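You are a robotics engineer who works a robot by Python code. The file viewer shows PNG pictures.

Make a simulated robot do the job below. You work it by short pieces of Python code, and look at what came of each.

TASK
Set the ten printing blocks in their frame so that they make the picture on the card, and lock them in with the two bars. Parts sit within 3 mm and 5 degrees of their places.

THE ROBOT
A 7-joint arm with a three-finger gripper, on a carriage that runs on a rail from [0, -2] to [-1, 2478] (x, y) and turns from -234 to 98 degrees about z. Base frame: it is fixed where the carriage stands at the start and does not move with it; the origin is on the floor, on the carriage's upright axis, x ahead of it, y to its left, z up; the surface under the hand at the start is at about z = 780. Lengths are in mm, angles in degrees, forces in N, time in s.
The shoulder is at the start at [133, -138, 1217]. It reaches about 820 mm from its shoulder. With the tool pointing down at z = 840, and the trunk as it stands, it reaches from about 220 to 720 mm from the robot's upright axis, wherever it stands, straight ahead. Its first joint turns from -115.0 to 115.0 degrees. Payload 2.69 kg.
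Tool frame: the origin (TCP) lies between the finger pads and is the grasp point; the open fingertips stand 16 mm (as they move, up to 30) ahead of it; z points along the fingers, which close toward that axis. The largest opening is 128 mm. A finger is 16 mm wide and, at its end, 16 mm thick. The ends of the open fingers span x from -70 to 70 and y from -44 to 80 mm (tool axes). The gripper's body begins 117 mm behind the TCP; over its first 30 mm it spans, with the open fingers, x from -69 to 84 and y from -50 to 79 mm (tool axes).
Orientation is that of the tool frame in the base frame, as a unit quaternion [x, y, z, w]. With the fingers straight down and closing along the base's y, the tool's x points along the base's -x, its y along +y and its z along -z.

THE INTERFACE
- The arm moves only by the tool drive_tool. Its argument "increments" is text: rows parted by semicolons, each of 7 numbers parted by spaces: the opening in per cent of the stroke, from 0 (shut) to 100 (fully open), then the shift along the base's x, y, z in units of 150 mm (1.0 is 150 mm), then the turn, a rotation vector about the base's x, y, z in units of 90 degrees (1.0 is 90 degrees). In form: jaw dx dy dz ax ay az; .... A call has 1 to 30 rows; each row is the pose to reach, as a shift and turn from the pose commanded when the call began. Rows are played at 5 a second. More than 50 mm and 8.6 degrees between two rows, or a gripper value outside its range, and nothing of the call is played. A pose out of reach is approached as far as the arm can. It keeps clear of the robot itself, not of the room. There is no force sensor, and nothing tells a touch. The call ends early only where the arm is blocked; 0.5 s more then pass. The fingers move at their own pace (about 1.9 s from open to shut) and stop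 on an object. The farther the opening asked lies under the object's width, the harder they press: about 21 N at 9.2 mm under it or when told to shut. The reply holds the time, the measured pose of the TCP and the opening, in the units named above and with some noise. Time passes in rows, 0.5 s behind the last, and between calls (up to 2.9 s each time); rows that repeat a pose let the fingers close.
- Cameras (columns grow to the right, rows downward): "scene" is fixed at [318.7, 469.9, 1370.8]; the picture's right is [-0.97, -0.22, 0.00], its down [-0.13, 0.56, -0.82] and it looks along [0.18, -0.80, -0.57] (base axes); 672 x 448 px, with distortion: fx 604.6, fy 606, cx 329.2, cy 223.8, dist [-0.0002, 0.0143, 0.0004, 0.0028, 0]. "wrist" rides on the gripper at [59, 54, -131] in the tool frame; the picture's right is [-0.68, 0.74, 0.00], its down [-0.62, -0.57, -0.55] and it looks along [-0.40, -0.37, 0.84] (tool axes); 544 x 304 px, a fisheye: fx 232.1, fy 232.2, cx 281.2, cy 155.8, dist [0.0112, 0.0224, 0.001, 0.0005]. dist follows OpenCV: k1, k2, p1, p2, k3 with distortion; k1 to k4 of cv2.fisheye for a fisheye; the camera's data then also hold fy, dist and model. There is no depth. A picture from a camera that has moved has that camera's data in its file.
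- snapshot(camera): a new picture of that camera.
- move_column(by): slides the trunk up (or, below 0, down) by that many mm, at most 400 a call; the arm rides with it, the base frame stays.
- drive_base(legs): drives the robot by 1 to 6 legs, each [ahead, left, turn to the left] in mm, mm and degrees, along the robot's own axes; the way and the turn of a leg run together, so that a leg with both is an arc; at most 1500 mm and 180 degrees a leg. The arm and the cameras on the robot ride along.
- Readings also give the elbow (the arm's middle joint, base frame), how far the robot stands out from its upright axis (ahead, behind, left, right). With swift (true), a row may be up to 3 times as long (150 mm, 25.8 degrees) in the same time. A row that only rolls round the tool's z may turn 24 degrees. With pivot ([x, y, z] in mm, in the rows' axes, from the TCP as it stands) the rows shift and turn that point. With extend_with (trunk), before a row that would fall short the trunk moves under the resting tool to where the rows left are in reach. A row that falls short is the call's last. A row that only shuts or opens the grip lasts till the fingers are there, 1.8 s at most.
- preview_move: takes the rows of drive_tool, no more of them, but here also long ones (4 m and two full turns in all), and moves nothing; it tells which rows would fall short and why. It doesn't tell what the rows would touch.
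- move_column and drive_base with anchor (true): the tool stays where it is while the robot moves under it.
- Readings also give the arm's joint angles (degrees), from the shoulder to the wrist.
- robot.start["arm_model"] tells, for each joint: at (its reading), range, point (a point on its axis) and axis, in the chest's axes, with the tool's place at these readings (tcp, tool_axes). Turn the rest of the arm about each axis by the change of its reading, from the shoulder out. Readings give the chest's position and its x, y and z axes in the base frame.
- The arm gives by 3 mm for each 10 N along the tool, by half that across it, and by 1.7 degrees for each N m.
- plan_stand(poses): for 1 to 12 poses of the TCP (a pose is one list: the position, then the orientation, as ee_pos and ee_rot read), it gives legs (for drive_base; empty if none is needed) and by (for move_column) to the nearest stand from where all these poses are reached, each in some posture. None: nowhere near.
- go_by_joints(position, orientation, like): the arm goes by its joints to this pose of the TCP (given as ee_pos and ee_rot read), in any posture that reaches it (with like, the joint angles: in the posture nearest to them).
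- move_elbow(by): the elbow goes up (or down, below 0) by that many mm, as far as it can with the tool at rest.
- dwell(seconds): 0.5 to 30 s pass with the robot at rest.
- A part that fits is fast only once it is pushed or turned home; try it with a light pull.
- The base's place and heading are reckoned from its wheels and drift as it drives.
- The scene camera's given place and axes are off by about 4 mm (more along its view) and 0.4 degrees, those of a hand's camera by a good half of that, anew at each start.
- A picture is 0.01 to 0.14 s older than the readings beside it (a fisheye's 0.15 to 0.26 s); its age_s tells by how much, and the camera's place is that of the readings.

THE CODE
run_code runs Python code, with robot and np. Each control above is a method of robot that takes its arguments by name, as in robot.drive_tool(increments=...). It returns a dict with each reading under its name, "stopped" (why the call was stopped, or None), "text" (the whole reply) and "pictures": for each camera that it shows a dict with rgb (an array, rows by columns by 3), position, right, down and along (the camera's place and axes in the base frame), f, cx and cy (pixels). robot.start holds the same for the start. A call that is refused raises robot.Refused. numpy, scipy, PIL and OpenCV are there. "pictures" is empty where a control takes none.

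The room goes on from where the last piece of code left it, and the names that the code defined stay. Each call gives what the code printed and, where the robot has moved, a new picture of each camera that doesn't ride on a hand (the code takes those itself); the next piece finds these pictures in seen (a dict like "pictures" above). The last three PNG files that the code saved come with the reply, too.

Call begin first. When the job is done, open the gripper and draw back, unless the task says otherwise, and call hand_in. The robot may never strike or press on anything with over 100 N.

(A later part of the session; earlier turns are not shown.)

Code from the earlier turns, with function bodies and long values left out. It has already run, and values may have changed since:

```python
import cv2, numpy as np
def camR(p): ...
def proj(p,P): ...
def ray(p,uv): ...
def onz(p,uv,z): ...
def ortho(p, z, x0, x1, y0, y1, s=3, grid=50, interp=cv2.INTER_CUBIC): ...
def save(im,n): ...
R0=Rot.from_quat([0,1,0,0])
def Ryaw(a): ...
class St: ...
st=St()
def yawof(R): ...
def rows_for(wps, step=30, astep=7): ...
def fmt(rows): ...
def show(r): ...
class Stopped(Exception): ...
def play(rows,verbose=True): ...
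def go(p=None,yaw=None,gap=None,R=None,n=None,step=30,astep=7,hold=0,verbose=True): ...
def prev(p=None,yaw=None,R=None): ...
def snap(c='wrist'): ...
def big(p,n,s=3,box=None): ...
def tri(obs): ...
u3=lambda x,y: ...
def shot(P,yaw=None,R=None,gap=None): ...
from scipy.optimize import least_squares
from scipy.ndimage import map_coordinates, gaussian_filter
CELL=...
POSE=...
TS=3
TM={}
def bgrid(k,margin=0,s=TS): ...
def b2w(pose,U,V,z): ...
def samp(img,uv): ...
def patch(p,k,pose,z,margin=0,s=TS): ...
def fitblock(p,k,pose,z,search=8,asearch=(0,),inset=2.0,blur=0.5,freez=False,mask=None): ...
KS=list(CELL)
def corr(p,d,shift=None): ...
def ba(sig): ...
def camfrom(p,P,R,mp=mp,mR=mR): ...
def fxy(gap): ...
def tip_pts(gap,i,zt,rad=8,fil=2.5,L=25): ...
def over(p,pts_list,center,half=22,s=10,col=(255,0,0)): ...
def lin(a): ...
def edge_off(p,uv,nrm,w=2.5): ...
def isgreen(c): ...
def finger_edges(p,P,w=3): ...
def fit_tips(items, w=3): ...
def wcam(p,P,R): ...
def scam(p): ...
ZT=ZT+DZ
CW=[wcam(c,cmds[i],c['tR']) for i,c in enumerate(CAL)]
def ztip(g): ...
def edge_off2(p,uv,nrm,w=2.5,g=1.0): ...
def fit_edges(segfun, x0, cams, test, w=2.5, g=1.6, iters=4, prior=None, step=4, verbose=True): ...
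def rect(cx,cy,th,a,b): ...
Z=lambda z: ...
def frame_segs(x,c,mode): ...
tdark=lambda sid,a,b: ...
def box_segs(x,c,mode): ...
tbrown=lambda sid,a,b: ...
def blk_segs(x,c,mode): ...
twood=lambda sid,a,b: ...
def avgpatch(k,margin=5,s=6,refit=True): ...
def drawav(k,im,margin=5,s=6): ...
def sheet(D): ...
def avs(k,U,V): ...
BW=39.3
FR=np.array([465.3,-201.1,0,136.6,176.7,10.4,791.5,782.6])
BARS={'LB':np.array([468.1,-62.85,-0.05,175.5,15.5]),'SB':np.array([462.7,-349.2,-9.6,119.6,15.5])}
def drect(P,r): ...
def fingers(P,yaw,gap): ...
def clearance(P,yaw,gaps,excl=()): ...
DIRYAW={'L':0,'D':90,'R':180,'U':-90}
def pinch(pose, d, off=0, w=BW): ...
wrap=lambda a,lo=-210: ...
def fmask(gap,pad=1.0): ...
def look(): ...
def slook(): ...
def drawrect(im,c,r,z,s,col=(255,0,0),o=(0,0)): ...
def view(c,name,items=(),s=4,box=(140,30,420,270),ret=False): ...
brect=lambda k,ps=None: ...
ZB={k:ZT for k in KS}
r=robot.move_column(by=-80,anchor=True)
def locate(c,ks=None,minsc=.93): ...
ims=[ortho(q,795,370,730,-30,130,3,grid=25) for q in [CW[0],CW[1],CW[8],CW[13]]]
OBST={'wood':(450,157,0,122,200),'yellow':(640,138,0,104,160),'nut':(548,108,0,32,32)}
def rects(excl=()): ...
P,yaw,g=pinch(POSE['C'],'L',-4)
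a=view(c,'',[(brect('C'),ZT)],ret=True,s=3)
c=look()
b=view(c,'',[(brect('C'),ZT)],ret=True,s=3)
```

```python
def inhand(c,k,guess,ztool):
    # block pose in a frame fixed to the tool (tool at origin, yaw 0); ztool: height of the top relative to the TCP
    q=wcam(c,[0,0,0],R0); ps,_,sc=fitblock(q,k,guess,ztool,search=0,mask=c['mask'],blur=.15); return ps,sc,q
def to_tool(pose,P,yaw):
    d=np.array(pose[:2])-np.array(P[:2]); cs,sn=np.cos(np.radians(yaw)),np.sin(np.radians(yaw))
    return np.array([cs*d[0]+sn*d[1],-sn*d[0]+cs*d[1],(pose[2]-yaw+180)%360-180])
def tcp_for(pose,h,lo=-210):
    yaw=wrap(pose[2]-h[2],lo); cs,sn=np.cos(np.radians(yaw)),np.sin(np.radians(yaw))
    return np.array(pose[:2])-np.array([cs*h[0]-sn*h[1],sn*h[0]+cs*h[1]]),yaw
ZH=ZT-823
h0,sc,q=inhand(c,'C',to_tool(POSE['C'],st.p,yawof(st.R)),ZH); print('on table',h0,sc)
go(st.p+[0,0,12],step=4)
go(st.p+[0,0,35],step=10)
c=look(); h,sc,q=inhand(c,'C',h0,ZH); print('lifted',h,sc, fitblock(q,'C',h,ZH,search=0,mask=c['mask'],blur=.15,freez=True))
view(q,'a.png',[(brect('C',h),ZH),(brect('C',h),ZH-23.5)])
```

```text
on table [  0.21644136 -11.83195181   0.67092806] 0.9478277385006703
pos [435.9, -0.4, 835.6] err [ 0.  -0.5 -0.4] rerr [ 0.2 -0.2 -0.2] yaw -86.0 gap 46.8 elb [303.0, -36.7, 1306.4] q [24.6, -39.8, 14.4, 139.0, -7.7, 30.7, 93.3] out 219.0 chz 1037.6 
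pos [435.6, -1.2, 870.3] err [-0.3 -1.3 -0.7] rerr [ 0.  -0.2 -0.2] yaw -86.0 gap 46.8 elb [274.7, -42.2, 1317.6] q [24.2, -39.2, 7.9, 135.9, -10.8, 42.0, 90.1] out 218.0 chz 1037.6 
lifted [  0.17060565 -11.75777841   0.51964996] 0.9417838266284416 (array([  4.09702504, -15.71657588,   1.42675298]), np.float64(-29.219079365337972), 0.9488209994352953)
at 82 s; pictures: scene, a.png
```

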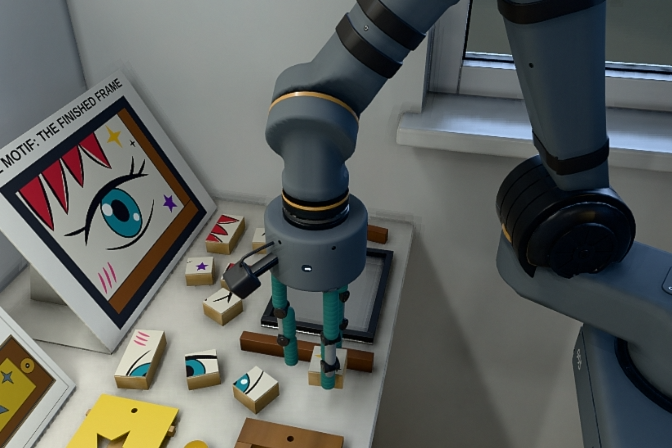

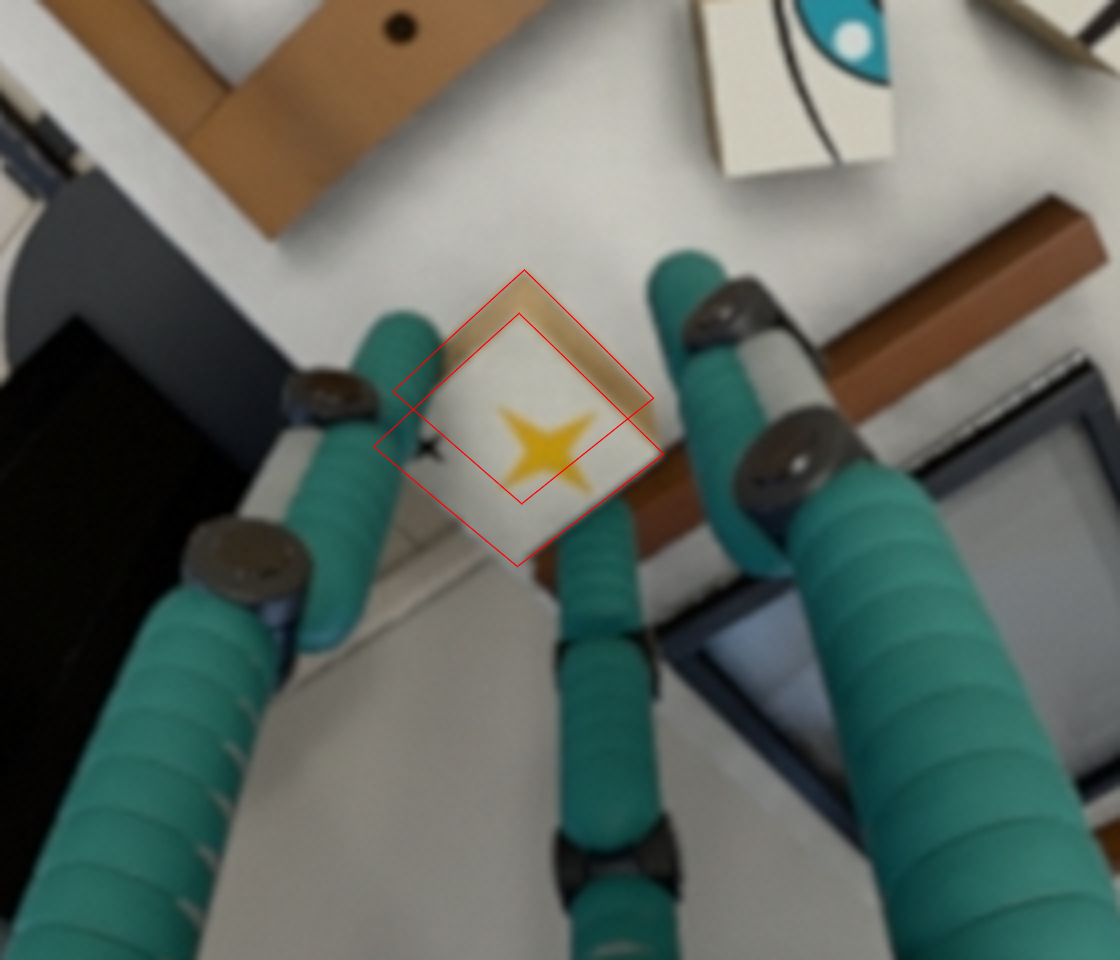

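```python
def top_segs(x,c,mode):
    return [s for s in frame_segs(np.r_[x,FR[3:]],c,mode) if s[0][0]!='ib']
tfr=lambda sid,a,b:(a.mean(1)<100)&(np.ptp(a,axis=1)<35)&(b.mean(1)>a.mean(1)+40)&(np.ptp(b,axis=1)<70)
FR=np.array([465.3,-201.1,0,136.4,176.5,10.6,791.4,782.6])
def locframe(c,verbose=True):
    x=fit_edges(top_segs,FR[:3],[c] if isinstance(c,dict) else c,tfr,g=1.0,step=2,iters=3,prior=lambda x:(x-FR[:3])*.3,verbose=verbose)
    print('frame seen at',x.round(2),'diff',(x-FR[:3]).round(2)); return x
frects=lambda:[((*FR[:5],),FR[6]),((*FR[:3],FR[3]+2*FR[5],FR[4]+2*FR[5]),FR[6])]
T=np.array([512,-261,0]); P,yaw=tcp_for(T,h); print(P,yaw)
go([*P,871],yaw)
go([*P,842],hold=2,step=15)
c=look(); locframe(c); locate(c,[k for k in KS if k!='C']); h,sc,q=inhand(c,'C',h,ZH); print(h,sc)
view(c,'a.png',frects()+[(brect('C',T),FR[7])],box=(80,0,480,290))
```

```text
[ 511.93603828 -249.24115786] -0.5196499597576292
pos [512.4, -251.3, 871.4] err [ 0.5 -2.1  0.4] rerr [0.  0.1 0.1] yaw -0.5 gap 46.8 elb [321.2, -180.4, 1267.6] q [51.0, -31.0, 29.9, 98.8, -16.2, 60.1, -35.6] out 310.0 chz 1037.7 
pos [510.0, -249.7, 841.7] err [-1.9 -0.5 -0.3] rerr [ 0.   0.1 -0.1] yaw -0.6 gap 46.8 elb [333.2, -186.4, 1259.2] q [51.4, -31.5, 33.1, 101.3, -14.1, 53.3, -33.5] out 310.0 chz 1037.6 
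n 94 mad 0.04 {('ot', 0): 32, ('ot', 2): 30, ('ot', 3): 29}
frame seen at [ 465.3  -201.28   -0.13] diff [-0.   -0.18 -0.13]
A(0.1 0.4 -0.2|0.99) D(0.1 0.8 0.0|0.99) E(-0.1 -0.4 -0.2|0.99) J(0.4 0.4 -0.1|0.98)
hand is off by [ 0.62 -0.35 -0.83] rms 0.04
[ -0.36378197 -11.73933694  -1.39911265] 0.9314692575872925
at 87 s; pictures: scene, a.png
```

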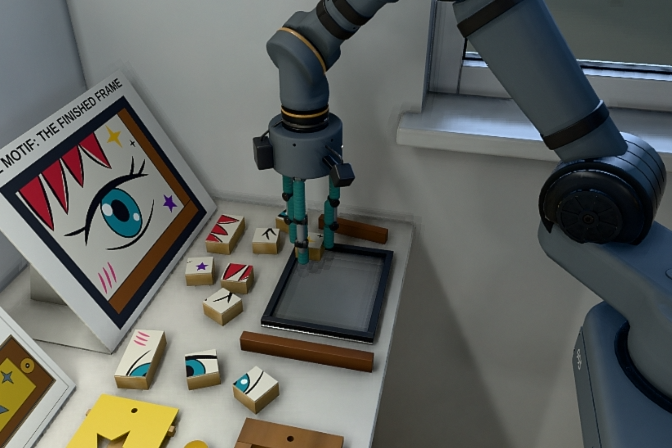

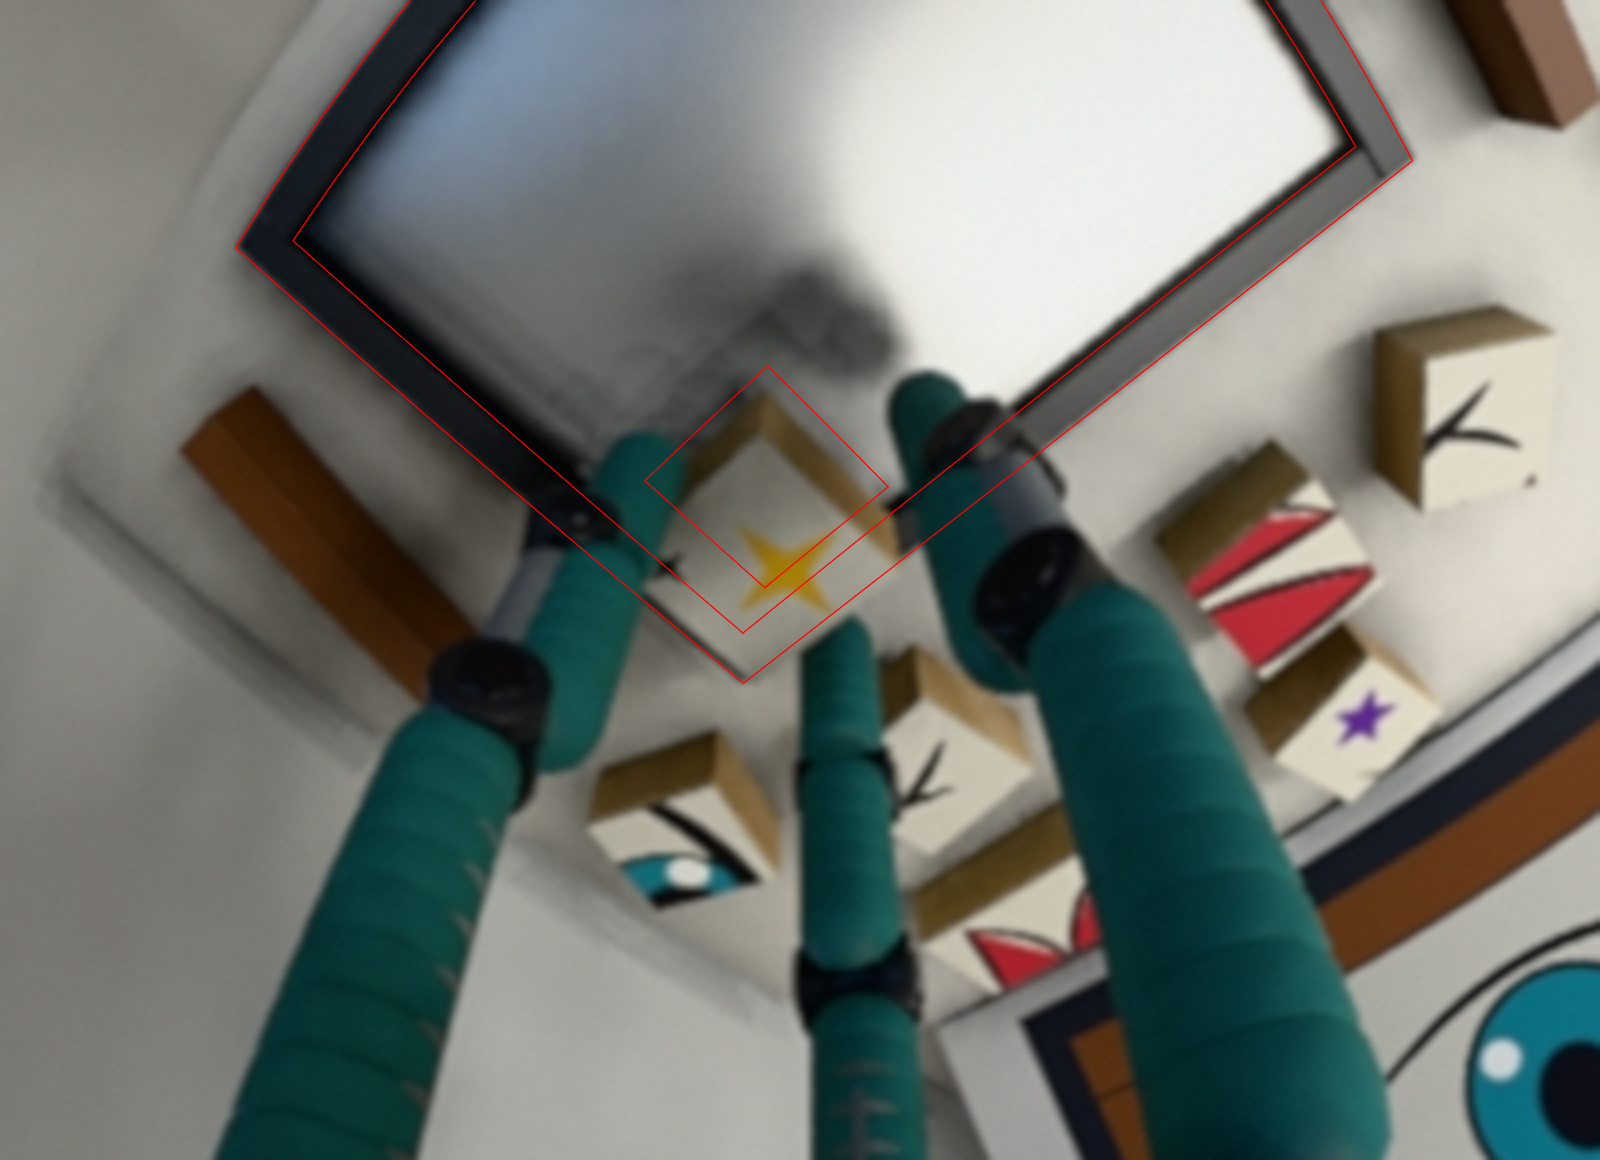

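```python
def fitblock(p,k,pose,z,search=0,asearch=(0,),inset=2.0,blur=0.15,freez=False,mask=None,extra=None):
    T=gaussian_filter(TM[k],(blur*TS,blur*TS,0)); n=int(inset*TS); Tc=np.ascontiguousarray(T[n:-n,n:-n])
    if mask is None: mask=p.get('mask')
    best=(-2,)
    if search:
        for da in asearch:
            ps=(pose[0],pose[1],pose[2]+da)
            I=patch(p,k,ps,z,search).astype(np.float32)
            m=cv2.matchTemplate(I,Tc,cv2.TM_CCOEFF_NORMED); _,mx,_,loc=cv2.minMaxLoc(m)
            if mx>best[0]:
                du=-(loc[1]-n-search*TS)/TS; dv=-(loc[0]-n-search*TS)/TS
                c=b2w(ps,np.array(du),np.array(dv),z); best=(mx,(c[0],c[1],ps[2]))
        pose=best[1]
    U0,V0=bgrid(k); U0=U0[n:-n:2,n:-n:2].ravel();V0=V0[n:-n:2,n:-n:2].ravel(); t0=Tc[::2,::2].reshape(-1,3)
    img=p['rgb'].astype(np.float32); x=np.array(list(pose)+([z] if freez else []),float)
    if mask is None: mask=np.ones(img.shape[:2],np.float32)
    for rep in range(2):
        uv=proj(p,b2w(x[:3],U0,V0,x[3] if freez else z)); ok=samp(mask[...,None],uv)[...,0]>0.99
        if ok.sum()<150: return np.array(pose),z,0.
        U,V,t=U0[ok],V0[ok],t0[ok]; u=U/20;v=V/(20*CELL[k][2])
        B=np.stack([u**i*v**j for i in range(4) for j in range(4-i)],1)
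        Q=[np.linalg.qr(np.c_[B*t[:,c:c+1],np.ones(len(U))])[0] for c in range(3)]; Q0=np.linalg.qr(B)[0]
        def res(x):
            I=samp(img,proj(p,b2w(x[:3],U,V,x[3] if freez else z)))
            out=np.concatenate([I[:,c]-Q[c]@(Q[c].T@I[:,c]) for c in range(3)]); den=((I-Q0@(Q0.T@I))**2).sum()
            return out/np.sqrt(den+1e-6)*100
        x0=x.copy(); s_=least_squares(lambda d:res(x0+d-1),np.ones(len(x0)),diff_step=0.1,max_nfev=20); x=x0+s_.x-1
        if np.abs(x-x0).max()<.7: break
    return x[:3],(x[3] if freez else z),float(np.sqrt(max(0,1-2*s_.cost/1e4)))
h,sc,q=inhand(c,'C',h,ZH); print(h,sc)
P,yaw=tcp_for(T,h); print(P,yaw)
go([*P,832],yaw,step=5); go([*P,827.6],step=2,hold=1)
c=look(); print(inhand(c,'C',h,ZH)[:2]); locframe(c)
go(gap=54,hold=3)
c=look(); print(inhand(c,'C',h,ZH)[:2])
go([*P,860],step=10)
c=look(); print(fitblock(c,'C',T,806.2)); print(fitblock(slook(),'C',T,806.2,blur=.3))
view(c,'a.png',frects()+[(brect('C',T),806.2)],box=(80,0,480,290))
```

```text
[ -0.03872744 -11.85839377   0.00916638] 0.9816148081768042
[ 512.04062458 -249.14161258] -0.009166384022307739
pos [513.3, -249.9, 832.5] err [ 1.3 -0.8  0.5] rerr [ 0.   0.3 -0.1] yaw -0.1 gap 46.8 elb [337.4, -184.3, 1259.5] q [51.5, -31.6, 34.5, 101.8, -13.5, 51.3, -33.3] out 310.0 chz 1037.7 
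pos [513.1, -248.7, 827.5] err [ 1.1  0.4 -0.1] rerr [ 0.   0.1 -0.1] yaw -0.1 gap 46.8 elb [338.8, -192.0, 1252.7] q [51.5, -31.7, 34.9, 102.1, -13.2, 50.2, -33.0] out 310.0 chz 1037.7 
(array([ -0.00978844, -11.86621092,  -0.00825234]), 0.9823153791145879)
n 142 mad 0.08 {('ot', 0): 65, ('ot', 1): 6, ('ot', 2): 29, ('ot', 3): 39}
frame seen at [ 465.39 -201.19   -0.17] diff [ 0.09 -0.09 -0.17]
pos [512.0, -249.2, 825.2] err [-0.  -0.1 -2.4] rerr [ 0.   0.1 -0.1] yaw -0.1 gap 53.8 elb [338.2, -190.3, 1251.4] q [51.5, -31.7, 35.0, 102.2, -13.1, 50.0, -32.9] out 310.0 chz 1037.7 
(array([  0.28375667, -12.34627218,  -0.15049729]), 0.9788976832683628)
pos [513.3, -249.3, 859.8] err [ 1.3 -0.2 -0.2] rerr [ 0.   0.1 -0.1] yaw -0.1 gap 53.8 elb [322.5, -183.7, 1266.0] q [53.5, -34.4, 31.5, 99.0, -15.4, 57.9, -34.6] out 310.0 chz 1037.4 
(array([ 512.5260701 , -262.03369857,   -0.25405593]), 806.2, 0.9802232667209172)
(array([ 513.07835099, -263.37335681,    0.95805819]), 806.2, 0.43934482567950267)
at 93 s; pictures: scene, a.png
```

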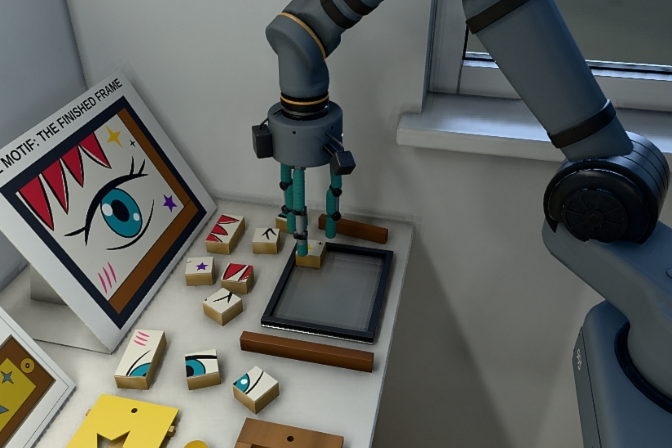

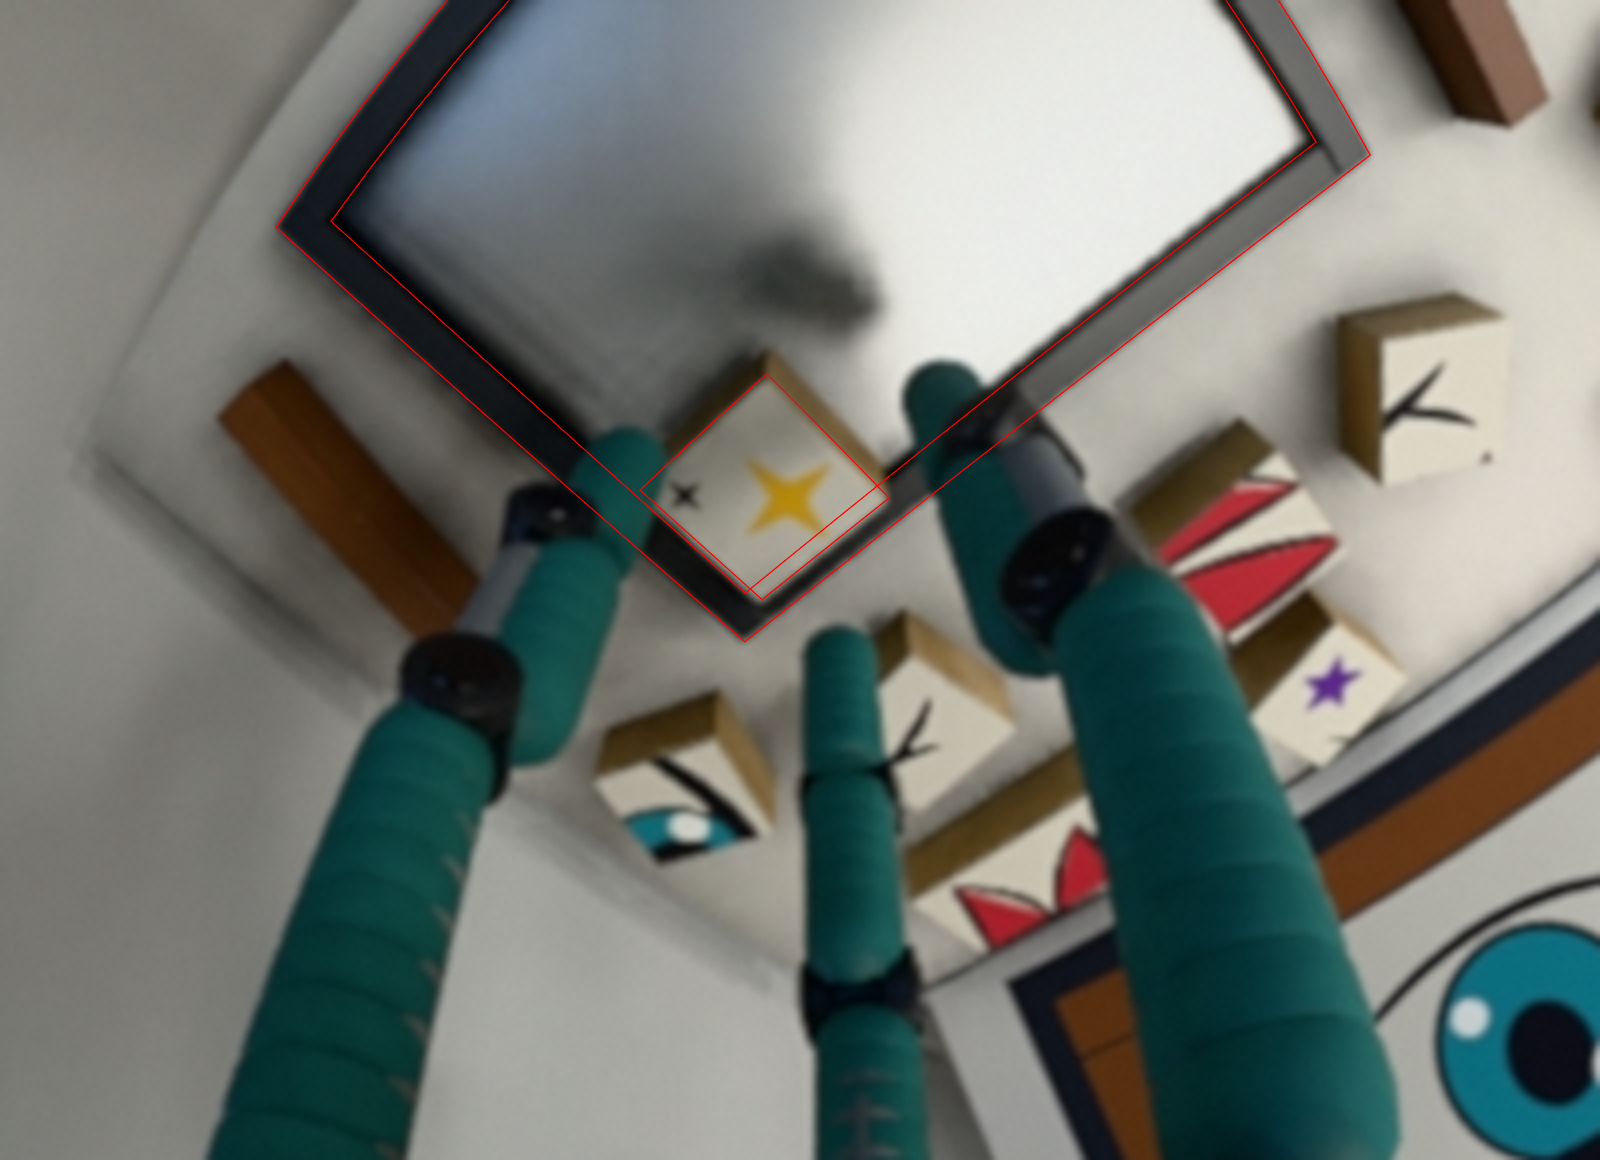

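```python
POSE['C']=np.array([512.3,-261.6,-0.2]); ZF=805.6; ZB['C']=ZF
st.yaw=yawof(st.R)
def turn(P,yaw,gap=None,step=30,hold=0,verbose=True):
    # move with an unwrapped yaw
    P0=st.p.copy(); P=np.array(P,float); n=max(1,int(np.ceil(np.linalg.norm(P-P0)/step)),int(np.ceil(abs(yaw-st.yaw)/8)))
    j=st.j if gap is None else gap/1.28
    rows=[(P0+(P-P0)*i/n,Ryaw(st.yaw+(yaw-st.yaw)*i/n),j) for i in range(1,n+1)]; rows+=[rows[-1]]*hold
    r=play(rows,verbose); st.yaw=yaw; return r
def grip(gap,hold=3): return play([(st.p.copy(),st.R,gap/1.28)]*(1+hold))
ZS=868
def hover(k,P,yaw,gap,ztop=None):
    ztop=ZB[k] if ztop is None else ztop
    if st.p[2]<ZS-10: turn([*st.p[:2],ZS],st.yaw,verbose=False)
    turn([*P,ZS],yaw,gap=gap,verbose=False); turn([*P,ztop+8+ztip(gap)],yaw,hold=2)
    c=look(); ps,_,sc=fitblock(c,k,POSE[k],ztop); print('seen',k,ps.round(2),round(sc,3),'diff',(ps-POSE[k]).round(2)); return c,ps,sc
def fview(c,gap,z,items=(),name='a.png',**kw):
    im=view(c,'',items,ret=True,**kw); s=kw.get('s',4); box=kw.get('box',(140,30,420,270))
    a=np.linspace(0,2*np.pi,40)
    for f in fingers(st.p,st.yaw,gap):
        uv=(proj(c,np.c_[f[0]+8*np.cos(a),f[1]+8*np.sin(a),np.full(40,z)])-np.array(box[:2])+.5)*s-.5
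        cv2.polylines(im,[np.round(uv*16).astype(np.int32)],True,(255,255,0),1,cv2.LINE_AA,4)
    save(im,name)
for off in (4,6,8):
    P,yaw,g=pinch(POSE['A'],'R',off); print(off,P,yaw,clearance(P,yaw,(46,54),('A',)))
P,yaw,g=pinch(POSE['A'],'R',7)
c,ps,sc=hover('A',P,yaw,54); locate(c); print(fitblock(slook(),'C',POSE['C'],ZF,blur=.3))
fview(c,54,ZT,[(brect(k),ZT) for k in 'ADJ'])
print(prev([512,-156,830],178))
```

```text
4 [ 586.24837897 -182.3621202 ] 93.7373640848574 (np.float64(3.0), 'D')
6 [ 584.25263233 -182.49248632] 93.7373640848574 (np.float64(4.0), 'D')
8 [ 582.25688568 -182.62285245] 93.7373640848574 (np.float64(5.0), 'D')
pos [583.2, -183.7, 840.8] err [-0.1 -1.1 -0.3] rerr [-0.   0.2 -0.2] yaw 93.6 gap 53.8 elb [376.3, -147.8, 1229.6] q [47.9, -38.7, 41.2, 85.4, -17.0, 62.7, -119.5] out 271.0 chz 1037.4 
seen A [ 605.94 -180.67  -86.34] 0.99 diff [-0.23  0.39 -0.07]
A(-0.2 0.4 -0.1|0.99) B(-0.0 0.0 -0.2|0.99) G(-0.2 -0.2 0.1|0.99) I(-0.9 1.5 0.2|0.96)
hand is off by [ 0.62 -0.07 -0.91] rms 0.09
(array([ 513.18724712, -264.1849175 ,   -0.32839087]), 805.6, 0.9202643943201884)
would fall short: row 5, 6 (row 5: joint 7 at its end (1 is at the shoulder); short by 8.0 mm and 9.0 degrees; another posture of the arm reaches the last pose; with extend_with the robot looks for a place from which the rows are in reach)
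at 97 s; pictures: scene, a.png
```

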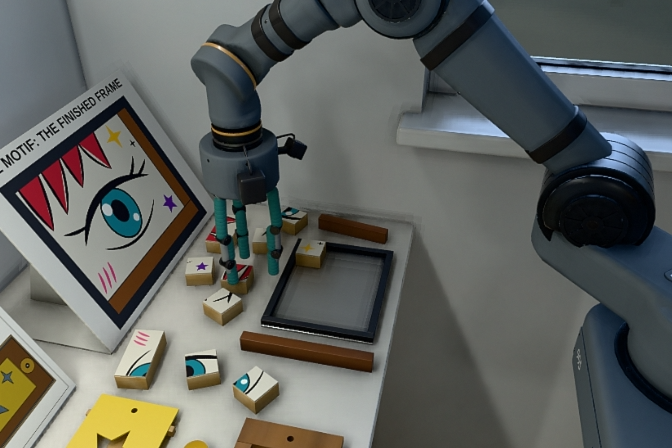

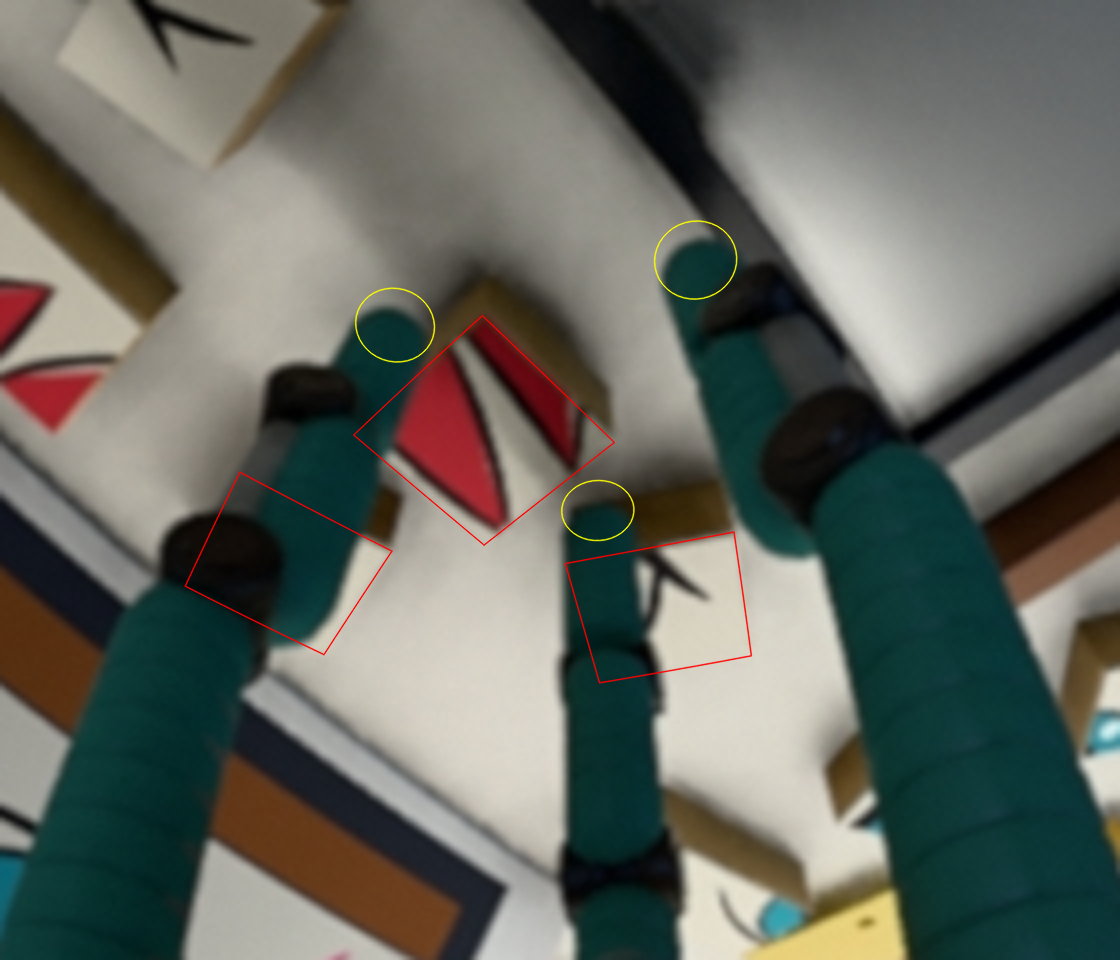

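```python
st.p[2]-=0.9
class Held: pass
H_=Held()
def take(k,P,yaw,gapc,depth=10,gcont=47.5,lift=ZS):
    zt=ZB[k]; z=zt-depth+ztip(gcont)
    turn([*P,z],yaw,step=5,hold=2)
    c=look(); ps,_,sc=fitblock(c,k,POSE[k],zt); print('before',(ps-POSE[k]).round(2),round(sc,3))
    r=grip(gapc)
    c=look(); H_.k=k; H_.z=zt-z; H_.h,sc,q=inhand(c,k,to_tool(POSE[k],st.p,st.yaw),H_.z); print('gripped',H_.h.round(2),round(sc,3))
    turn(st.p+[0,0,10],yaw,step=4,verbose=False); turn([*st.p[:2],lift],yaw,step=12)
    c=look(); H_.h,sc,q=inhand(c,k,H_.h,H_.z); print('lifted',H_.h.round(2),round(sc,3))
    view(q,'a.png',[(brect(k,H_.h),H_.z),(brect(k,H_.h),H_.z-23.5)],s=3); return c
c=take('A',P,yaw,41,depth=9)
```

```text
pos [584.1, -183.0, 824.0] err [ 0.8 -0.4 -0.1] rerr [-0.   0.2 -0.2] yaw 93.6 gap 53.8 elb [383.3, -154.0, 1223.8] q [48.2, -39.1, 43.0, 86.2, -16.0, 59.5, -118.5] out 271.0 chz 1037.4 
before [-0.3   0.36 -0.01] 0.992
pos [584.2, -182.9, 824.2] err [ 0.9 -0.3  0.1] rerr [-0.   0.2 -0.2] yaw 93.6 gap 46.8 elb [383.3, -154.0, 1223.8] q [48.2, -39.1, 43.0, 86.2, -16.0, 59.5, -118.5] out 271.0 chz 1037.4 
gripped [   0.47  -22.39 -179.96] 0.99
pos [582.5, -183.5, 868.6] err [-0.8 -0.9  0.6] rerr [-0.1  0.1 -0.2] yaw 93.6 gap 46.8 elb [368.5, -149.3, 1241.6] q [46.7, -37.2, 38.1, 83.9, -18.7, 68.1, -121.6] out 271.0 chz 1037.4 
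lifted [   0.46  -22.39 -179.97] 0.989
at 108 s; pictures: scene, a.png
```

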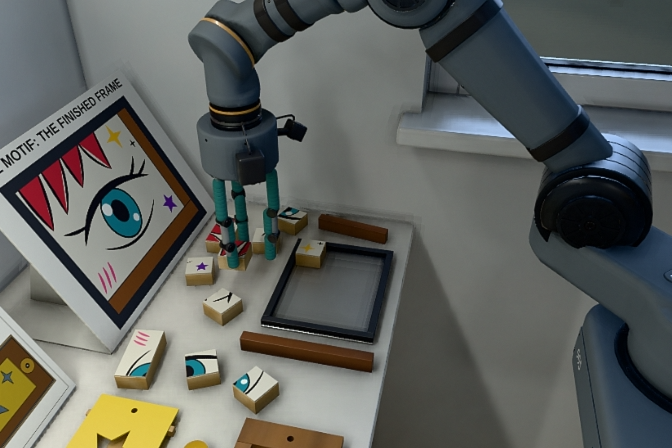

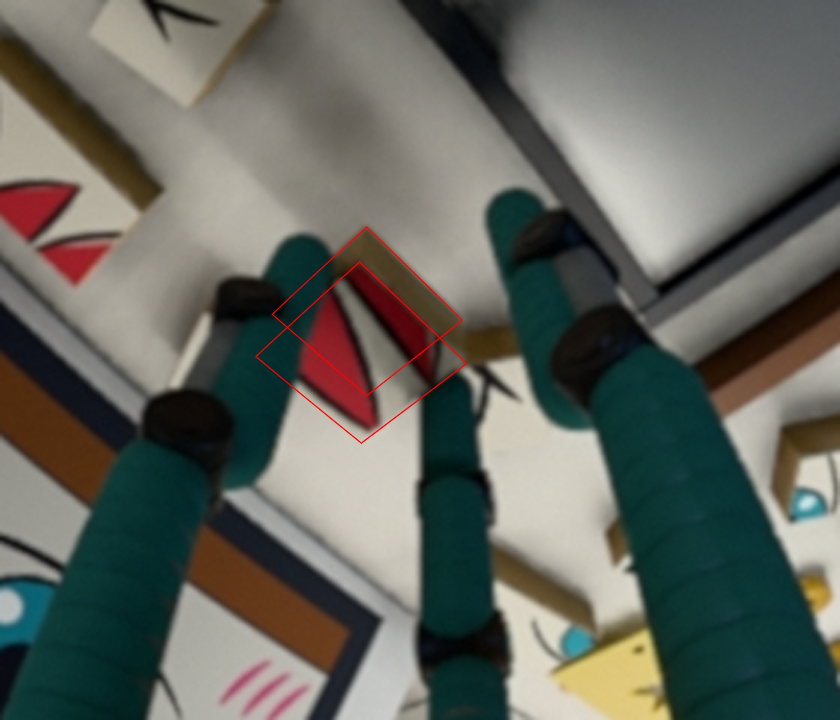

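```python
BH=23.5
def over_place(T,yaw_near,clear=None):
    P,yaw=tcp_for(T,H_.h); yaw=yaw_near+((yaw-yaw_near+180)%360-180)
    zb=(ZF+3) if clear is None else clear
    turn([*P,ZS],yaw,verbose=False); turn([*P,zb+BH-H_.z],yaw,hold=2,step=10)
    c=look(); H_.h,sc,q=inhand(c,H_.k,H_.h,H_.z); print('in hand',H_.h.round(2),round(sc,3))
    x=locframe(c); locate(c,[k for k in KS if k!=H_.k])
    view(c,'a.png',frects()+[(brect(H_.k,T),FR[7])],box=(80,0,480,290),s=3); return c,x
T=np.array([512.2,-134.2,0])
c,x=over_place(T,-180,clear=796)
```

```text
pos [511.6, -158.4, 839.9] err [-1.  -1.8 -0.6] rerr [ 0.2 -0.1  0.1] yaw -179.9 gap 46.8 elb [349.1, -112.0, 1281.7] q [28.7, -13.8, 25.2, 116.7, -11.1, 44.2, 153.2] out 238.0 chz 1036.5 
in hand [   0.49  -22.46 -179.82] 0.996
n 202 mad 0.13 {('ot', 1): 20, ('ot', 2): 66, ('ot', 3): 67, ('it', 0): 46}
frame seen at [ 465.1  -200.35   -0.05] diff [-0.2   0.75 -0.05]
C(-1.0 0.5 0.3|0.99) D(-0.4 0.9 0.2|1.00) F(-0.1 0.9 0.3|0.96) H(-0.3 0.8 0.0|0.99)
hand is off by [ 0.54 -0.55 -0.49] rms 0.17
at 117 s; pictures: scene, a.png
```

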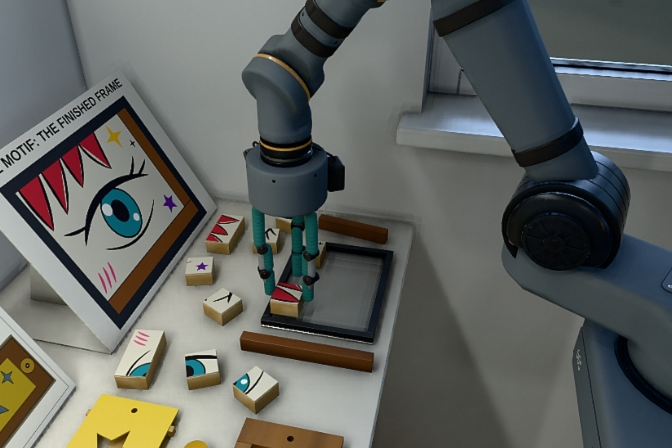

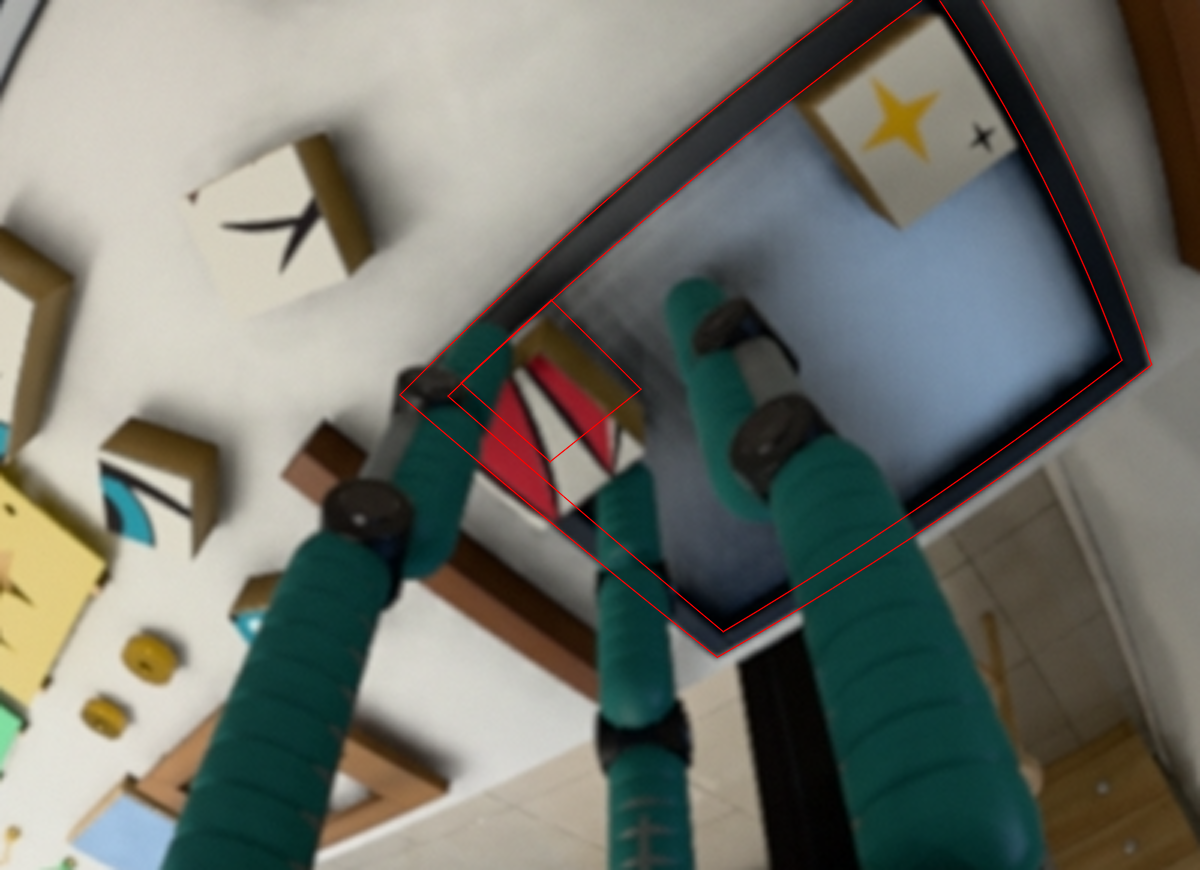

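```python
def put(T,corr=(0,0),gapo=54,dz=0.5,up=ZS):
    P,yaw=tcp_for(T,H_.h); yaw=st.yaw+((yaw-st.yaw+180)%360-180); P=P+np.array(corr); k=H_.k
    z=ZF+dz-H_.z
    turn([*P,st.p[2]],yaw,verbose=False); turn([*P,z+4],yaw,step=5,verbose=False); turn([*P,z],yaw,step=2,hold=1)
    c=look(); h1,sc,_=inhand(c,k,H_.h,H_.z); print('down, change in hand',(h1-H_.h).round(2),round(sc,3))
    grip(gapo); c=look(); h2,sc,_=inhand(c,k,h1,H_.z); print('let go, change',(h2-h1).round(2),round(sc,3))
    turn([*P,z+14],yaw,step=5,verbose=False); turn([*P,up],yaw,step=15)
    POSE[k]=np.array(T,float); ZB[k]=ZF
    c=look(); ps,_,sc=fitblock(c,k,T,ZF); print('stands at',ps.round(2),round(sc,3)); POSE[k]=ps; return c
c=put(T,(-.3,.6))
def survey(poses,ks,fixz=None):
    cams=[]
    for P,y in poses:
        turn(P,y,gap=128,verbose=False); cams.append(look())
    return cams
def multi(cams,ks,fitz=False,others=None,minsc=.95):
    # joint fit of the blocks ks; each wrist view gets its own small shift, tied by the other blocks and the frame
    obs=[]
    for i,c in enumerate(cams):
        for k in KS:
            if k not in ks and others is not None and k not in others: continue
            U,V=bgrid(k,0,0.2); uv=proj(c,b2w(POSE[k],U,V,ZB[k]))
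            m=c.get('mask',np.ones(c['rgb'].shape[:2],np.float32))
            if (samp(m[...,None],uv)[...,0]>.99).mean()<.7 or np.linalg.norm(c['position'][:2]-POSE[k][:2])>(260 if 'mask' in c else 2000): continue
            ps,_,sc=fitblock(c,k,POSE[k],ZB[k],blur=.15 if 'mask' in c else .3)
            if sc>minsc and np.linalg.norm(ps[:2]-POSE[k][:2])<5: obs.append((i,k,ps,proj(c,np.r_[ps[:2],ZB[k]])))
    ks=[k for k in ks if any(o[1]==k for o in obs)]; n=len(ks)
    def res(x):
        sh=x[2*n+1:].reshape(-1,3); out=[]
        for i,k,ps,uv in obs:
            q=dict(cams[i]); q['position']=q['position']+sh[i]
            X=np.r_[x[2*ks.index(k):2*ks.index(k)+2],ZB[k]+x[2*n]] if k in ks else np.r_[POSE[k][:2],ZB[k]]
            out.append((proj(q,X)-uv)/.15)
        return np.concatenate(out+[sh.ravel()/.5,[x[2*n]/(5 if fitz else .01)]])
    s=least_squares(res,np.r_[np.array([POSE[k][:2] for k in ks]).ravel(),0,np.zeros(3*len(cams))],loss='soft_l1',f_scale=2).x
    out={}
    for j,k in enumerate(ks):
        th=[o[2][2] for o in obs if o[1]==k]; out[k]=np.r_[s[2*j:2*j+2],np.median(th)]; print(k,out[k].round(2),'n',len(th),'th sd %.2f'%np.std(th))
    print('dz %.2f'%s[2*n],'shifts',s[2*n+1:].reshape(-1,3).round(1).tolist()); return out,s[2*n]
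cams=survey([([520,-150,865],-170),([540,-210,865],-90),([530,-200,865],0),([540,-200,865],90)],'AC')
multi(cams,'AC',True)
```

```text
pos [512.5, -155.6, 828.6] err [0.2 0.5 1.5] rerr [ 0.2 -0.2 -0.3] yaw 179.5 gap 46.7 elb [353.3, -114.4, 1275.9] q [28.4, -13.5, 26.9, 117.6, -10.2, 41.1, 154.5] out 237.0 chz 1036.6 
down, change in hand [-0.04  0.01  0.09] 0.996
pos [512.9, -157.1, 827.7] err [ 0.6 -1.   0.6] rerr [ 0.2 -0.1 -0.3] yaw 179.5 gap 53.9 elb [353.3, -114.4, 1275.9] q [28.4, -13.5, 27.0, 117.7, -10.2, 40.9, 154.6] out 237.0 chz 1036.5 
let go, change [ 0.57 -0.61 -0.12] 0.997
pos [512.2, -156.1, 868.5] err [-0.1 -0.   0.5] rerr [ 0.2 -0.1 -0.3] yaw 179.5 gap 53.9 elb [330.9, -108.1, 1290.9] q [28.1, -13.0, 21.6, 114.6, -13.1, 50.9, 151.7] out 237.0 chz 1036.5 
stands at [ 512.02 -132.51   -0.33] 0.996
A [ 512.98 -133.63   -0.29] n 4 th sd 0.04
C [ 512.23 -261.18    0.05] n 3 th sd 0.05
dz 1.45 shifts [[0.6, -0.2, 0.2], [0.8, -0.1, 0.3], [0.7, 0.4, 0.2], [0.1, 0.1, 0.9]]
at 135 s; pictures: scene
```

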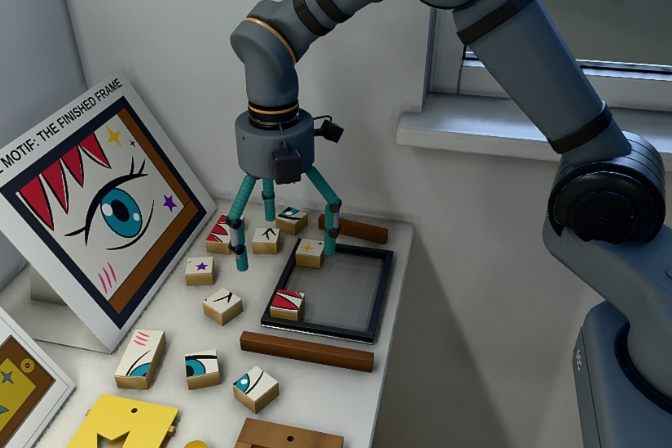

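```python
ZF=807.2; FR[7]=783.6; ZB['A']=ZB['C']=ZF; POSE['A']=np.array([512.98,-133.63,-.29]); POSE['C']=np.array([512.23,-261.18,.05])
def three(pose,d,w=BW,along=0):
    yaw=pose[2]+DIRYAW[d]; R=(w+16)/1.5; ey=np.array([-np.sin(np.radians(yaw)),np.cos(np.radians(yaw))]); ex=np.array([ey[1],-ey[0]])
    return np.array(pose[:2])-ey*(R-8-w/2)+ex*along,yaw,2*(R-8)
P,yaw,g=three(POSE['B'],'U'); print(P,yaw,g,clearance(P,yaw,(55,69),('B',)))
turn([580,-220,ZS],0,gap=69,verbose=False)
c,ps,sc=hover('B',P,yaw,69); locate(c)
fview(c,69,ZT,[(brect(k),ZT) for k in 'BGJ'])
```

```text
[ 654.82108695 -286.49387915] -88.77262563630906 57.733333333333334 (np.float64(13.7), 'card')
pos [655.3, -287.5, 841.6] err [ 0.5 -1.   1.3] rerr [0.2 0.  0.2] yaw -88.5 gap 68.4 elb [441.1, -187.1, 1140.9] q [29.8, -5.1, 62.2, 41.2, -27.1, 91.6, 36.7] out 358.0 chz 1036.9 
seen B [ 663.22 -285.02    1.43] 0.976 diff [-0.81  1.28  0.2 ]
A(0.5 -0.3 0.4|0.99) B(-0.8 1.3 0.2|0.98) D(-0.6 0.1 0.1|1.00) E(0.1 1.5 0.0|0.99) J(-0.9 0.5 0.2|1.00)
hand is off by [ 1.19 -0.74  1.27] rms 0.14
at 142 s; pictures: scene, a.png
```

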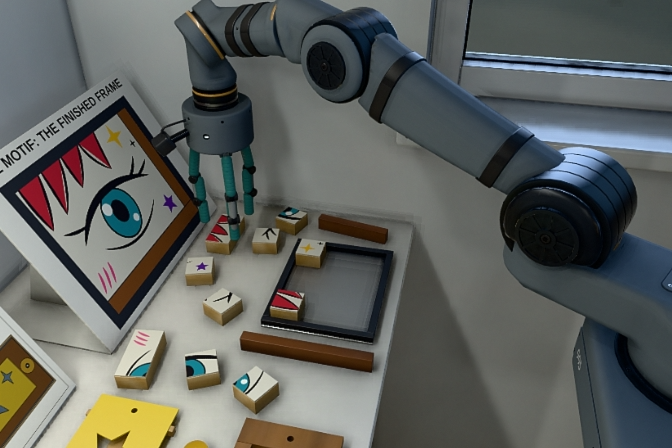

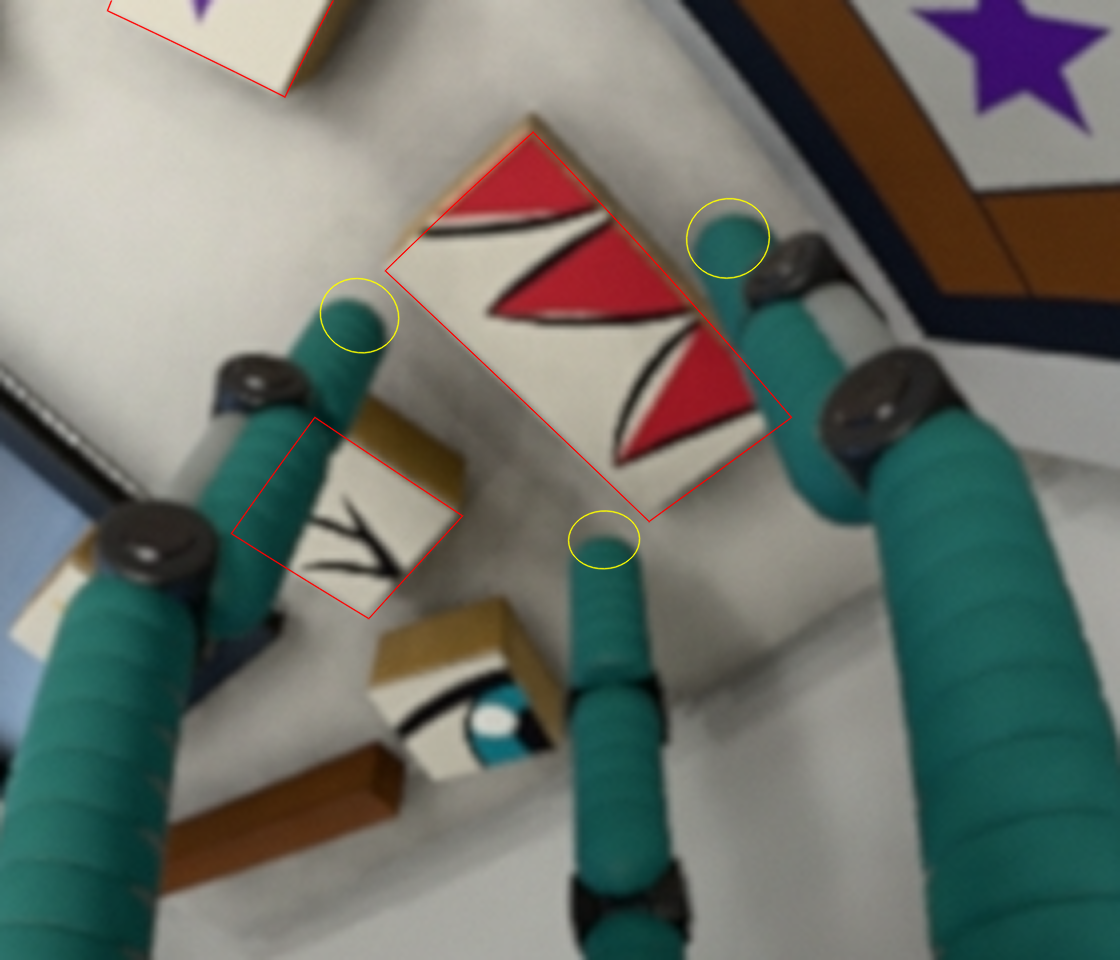

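```python
def take(k,P,yaw,gapc,depth=10,gcont=47.5,lift=ZS,off=(0,0,0)):
    off=np.array(off,float); zt=ZB[k]; z=zt-depth+ztip(gcont)
    turn(np.r_[P,z]-off,yaw,step=5,hold=2)
    c=look(); d=locate(c); d=off if d is None else d
    r=grip(gapc)
    c=look(); H_.k=k; H_.z=zt-(st.p[2]+d[2]); H_.h,sc,q=inhand(c,k,to_tool(POSE[k],st.p+d,st.yaw),H_.z); print('gripped',H_.h.round(2),round(sc,3),'z',round(H_.z,2))
    turn(st.p+[0,0,10],yaw,step=4,verbose=False); turn([*st.p[:2],lift],yaw,step=12)
    c=look(); H_.h,sc,q=inhand(c,k,H_.h,H_.z); print('lifted',H_.h.round(2),round(sc,3))
    view(q,'h.png',[(brect(k,H_.h),H_.z),(brect(k,H_.h),H_.z-23.5)],s=3); return c
c=take('B',P,yaw,51,depth=10,gcont=57.5,off=(1.2,-.7,1.2))
T=np.array([512.5,-195.5,0])
c,x=over_place(T,-90)
```

```text
pos [653.9, -286.6, 822.6] err [ 0.3 -0.8  0.8] rerr [0.2 0.  0.2] yaw -88.5 gap 68.4 elb [440.7, -191.2, 1136.1] q [30.2, -5.6, 62.4, 45.3, -24.9, 86.0, 39.0] out 357.0 chz 1036.9 
A(-0.2 -0.3 0.4|0.99) B(-0.8 0.7 0.0|0.97) D(-0.9 0.2 0.2|1.00) E(-0.3 0.7 -0.1|0.99) J(-0.4 0.5 0.5|0.96)
hand is off by [ 0.85 -0.37  0.44] rms 0.22
pos [654.0, -286.5, 822.8] err [ 0.4 -0.7  1. ] rerr [ 0.   0.  -0.3] yaw -89.0 gap 57.8 elb [441.0, -188.3, 1139.6] q [30.2, -5.6, 62.4, 45.4, -24.8, 85.9, 39.5] out 357.0 chz 1036.9 
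gripped [ 0.37  8.55 89.9 ] 0.973 z -19.07
pos [653.6, -286.9, 867.6] err [-0.  -1.1 -0.4] rerr [ 0.2  0.1 -0.4] yaw -89.2 gap 57.8 elb [437.8, -189.0, 1147.7] q [29.0, -4.0, 60.8, 37.8, -29.8, 98.0, 34.3] out 357.0 chz 1036.9 
lifted [ 0.37  8.55 89.9 ] 0.973
pos [503.5, -196.0, 852.9] err [-0.4 -0.9  0.1] rerr [ 0.1  0.2 -0.3] yaw -90.2 gap 57.8 elb [324.9, -150.7, 1278.8] q [45.3, -31.0, 26.5, 110.4, -13.1, 50.5, 62.4] out 266.0 chz 1036.6 
in hand [ 0.37  8.56 89.9 ] 0.972
n 201 mad 0.06 {('ot', 1): 78, ('ot', 2): 67, ('ot', 3): 29, ('it', 0): 24}
frame seen at [ 465.59 -201.38    0.  ] diff [ 0.29 -0.28  0.  ]
A(0.0 -0.1 0.0|1.00) E(0.0 0.2 -0.3|0.99) G(-0.0 -0.0 -0.2|0.99)
hand is off by [-0.    0.08  0.13] rms 0.03
at 151 s; pictures: scene, h.png, a.png
```

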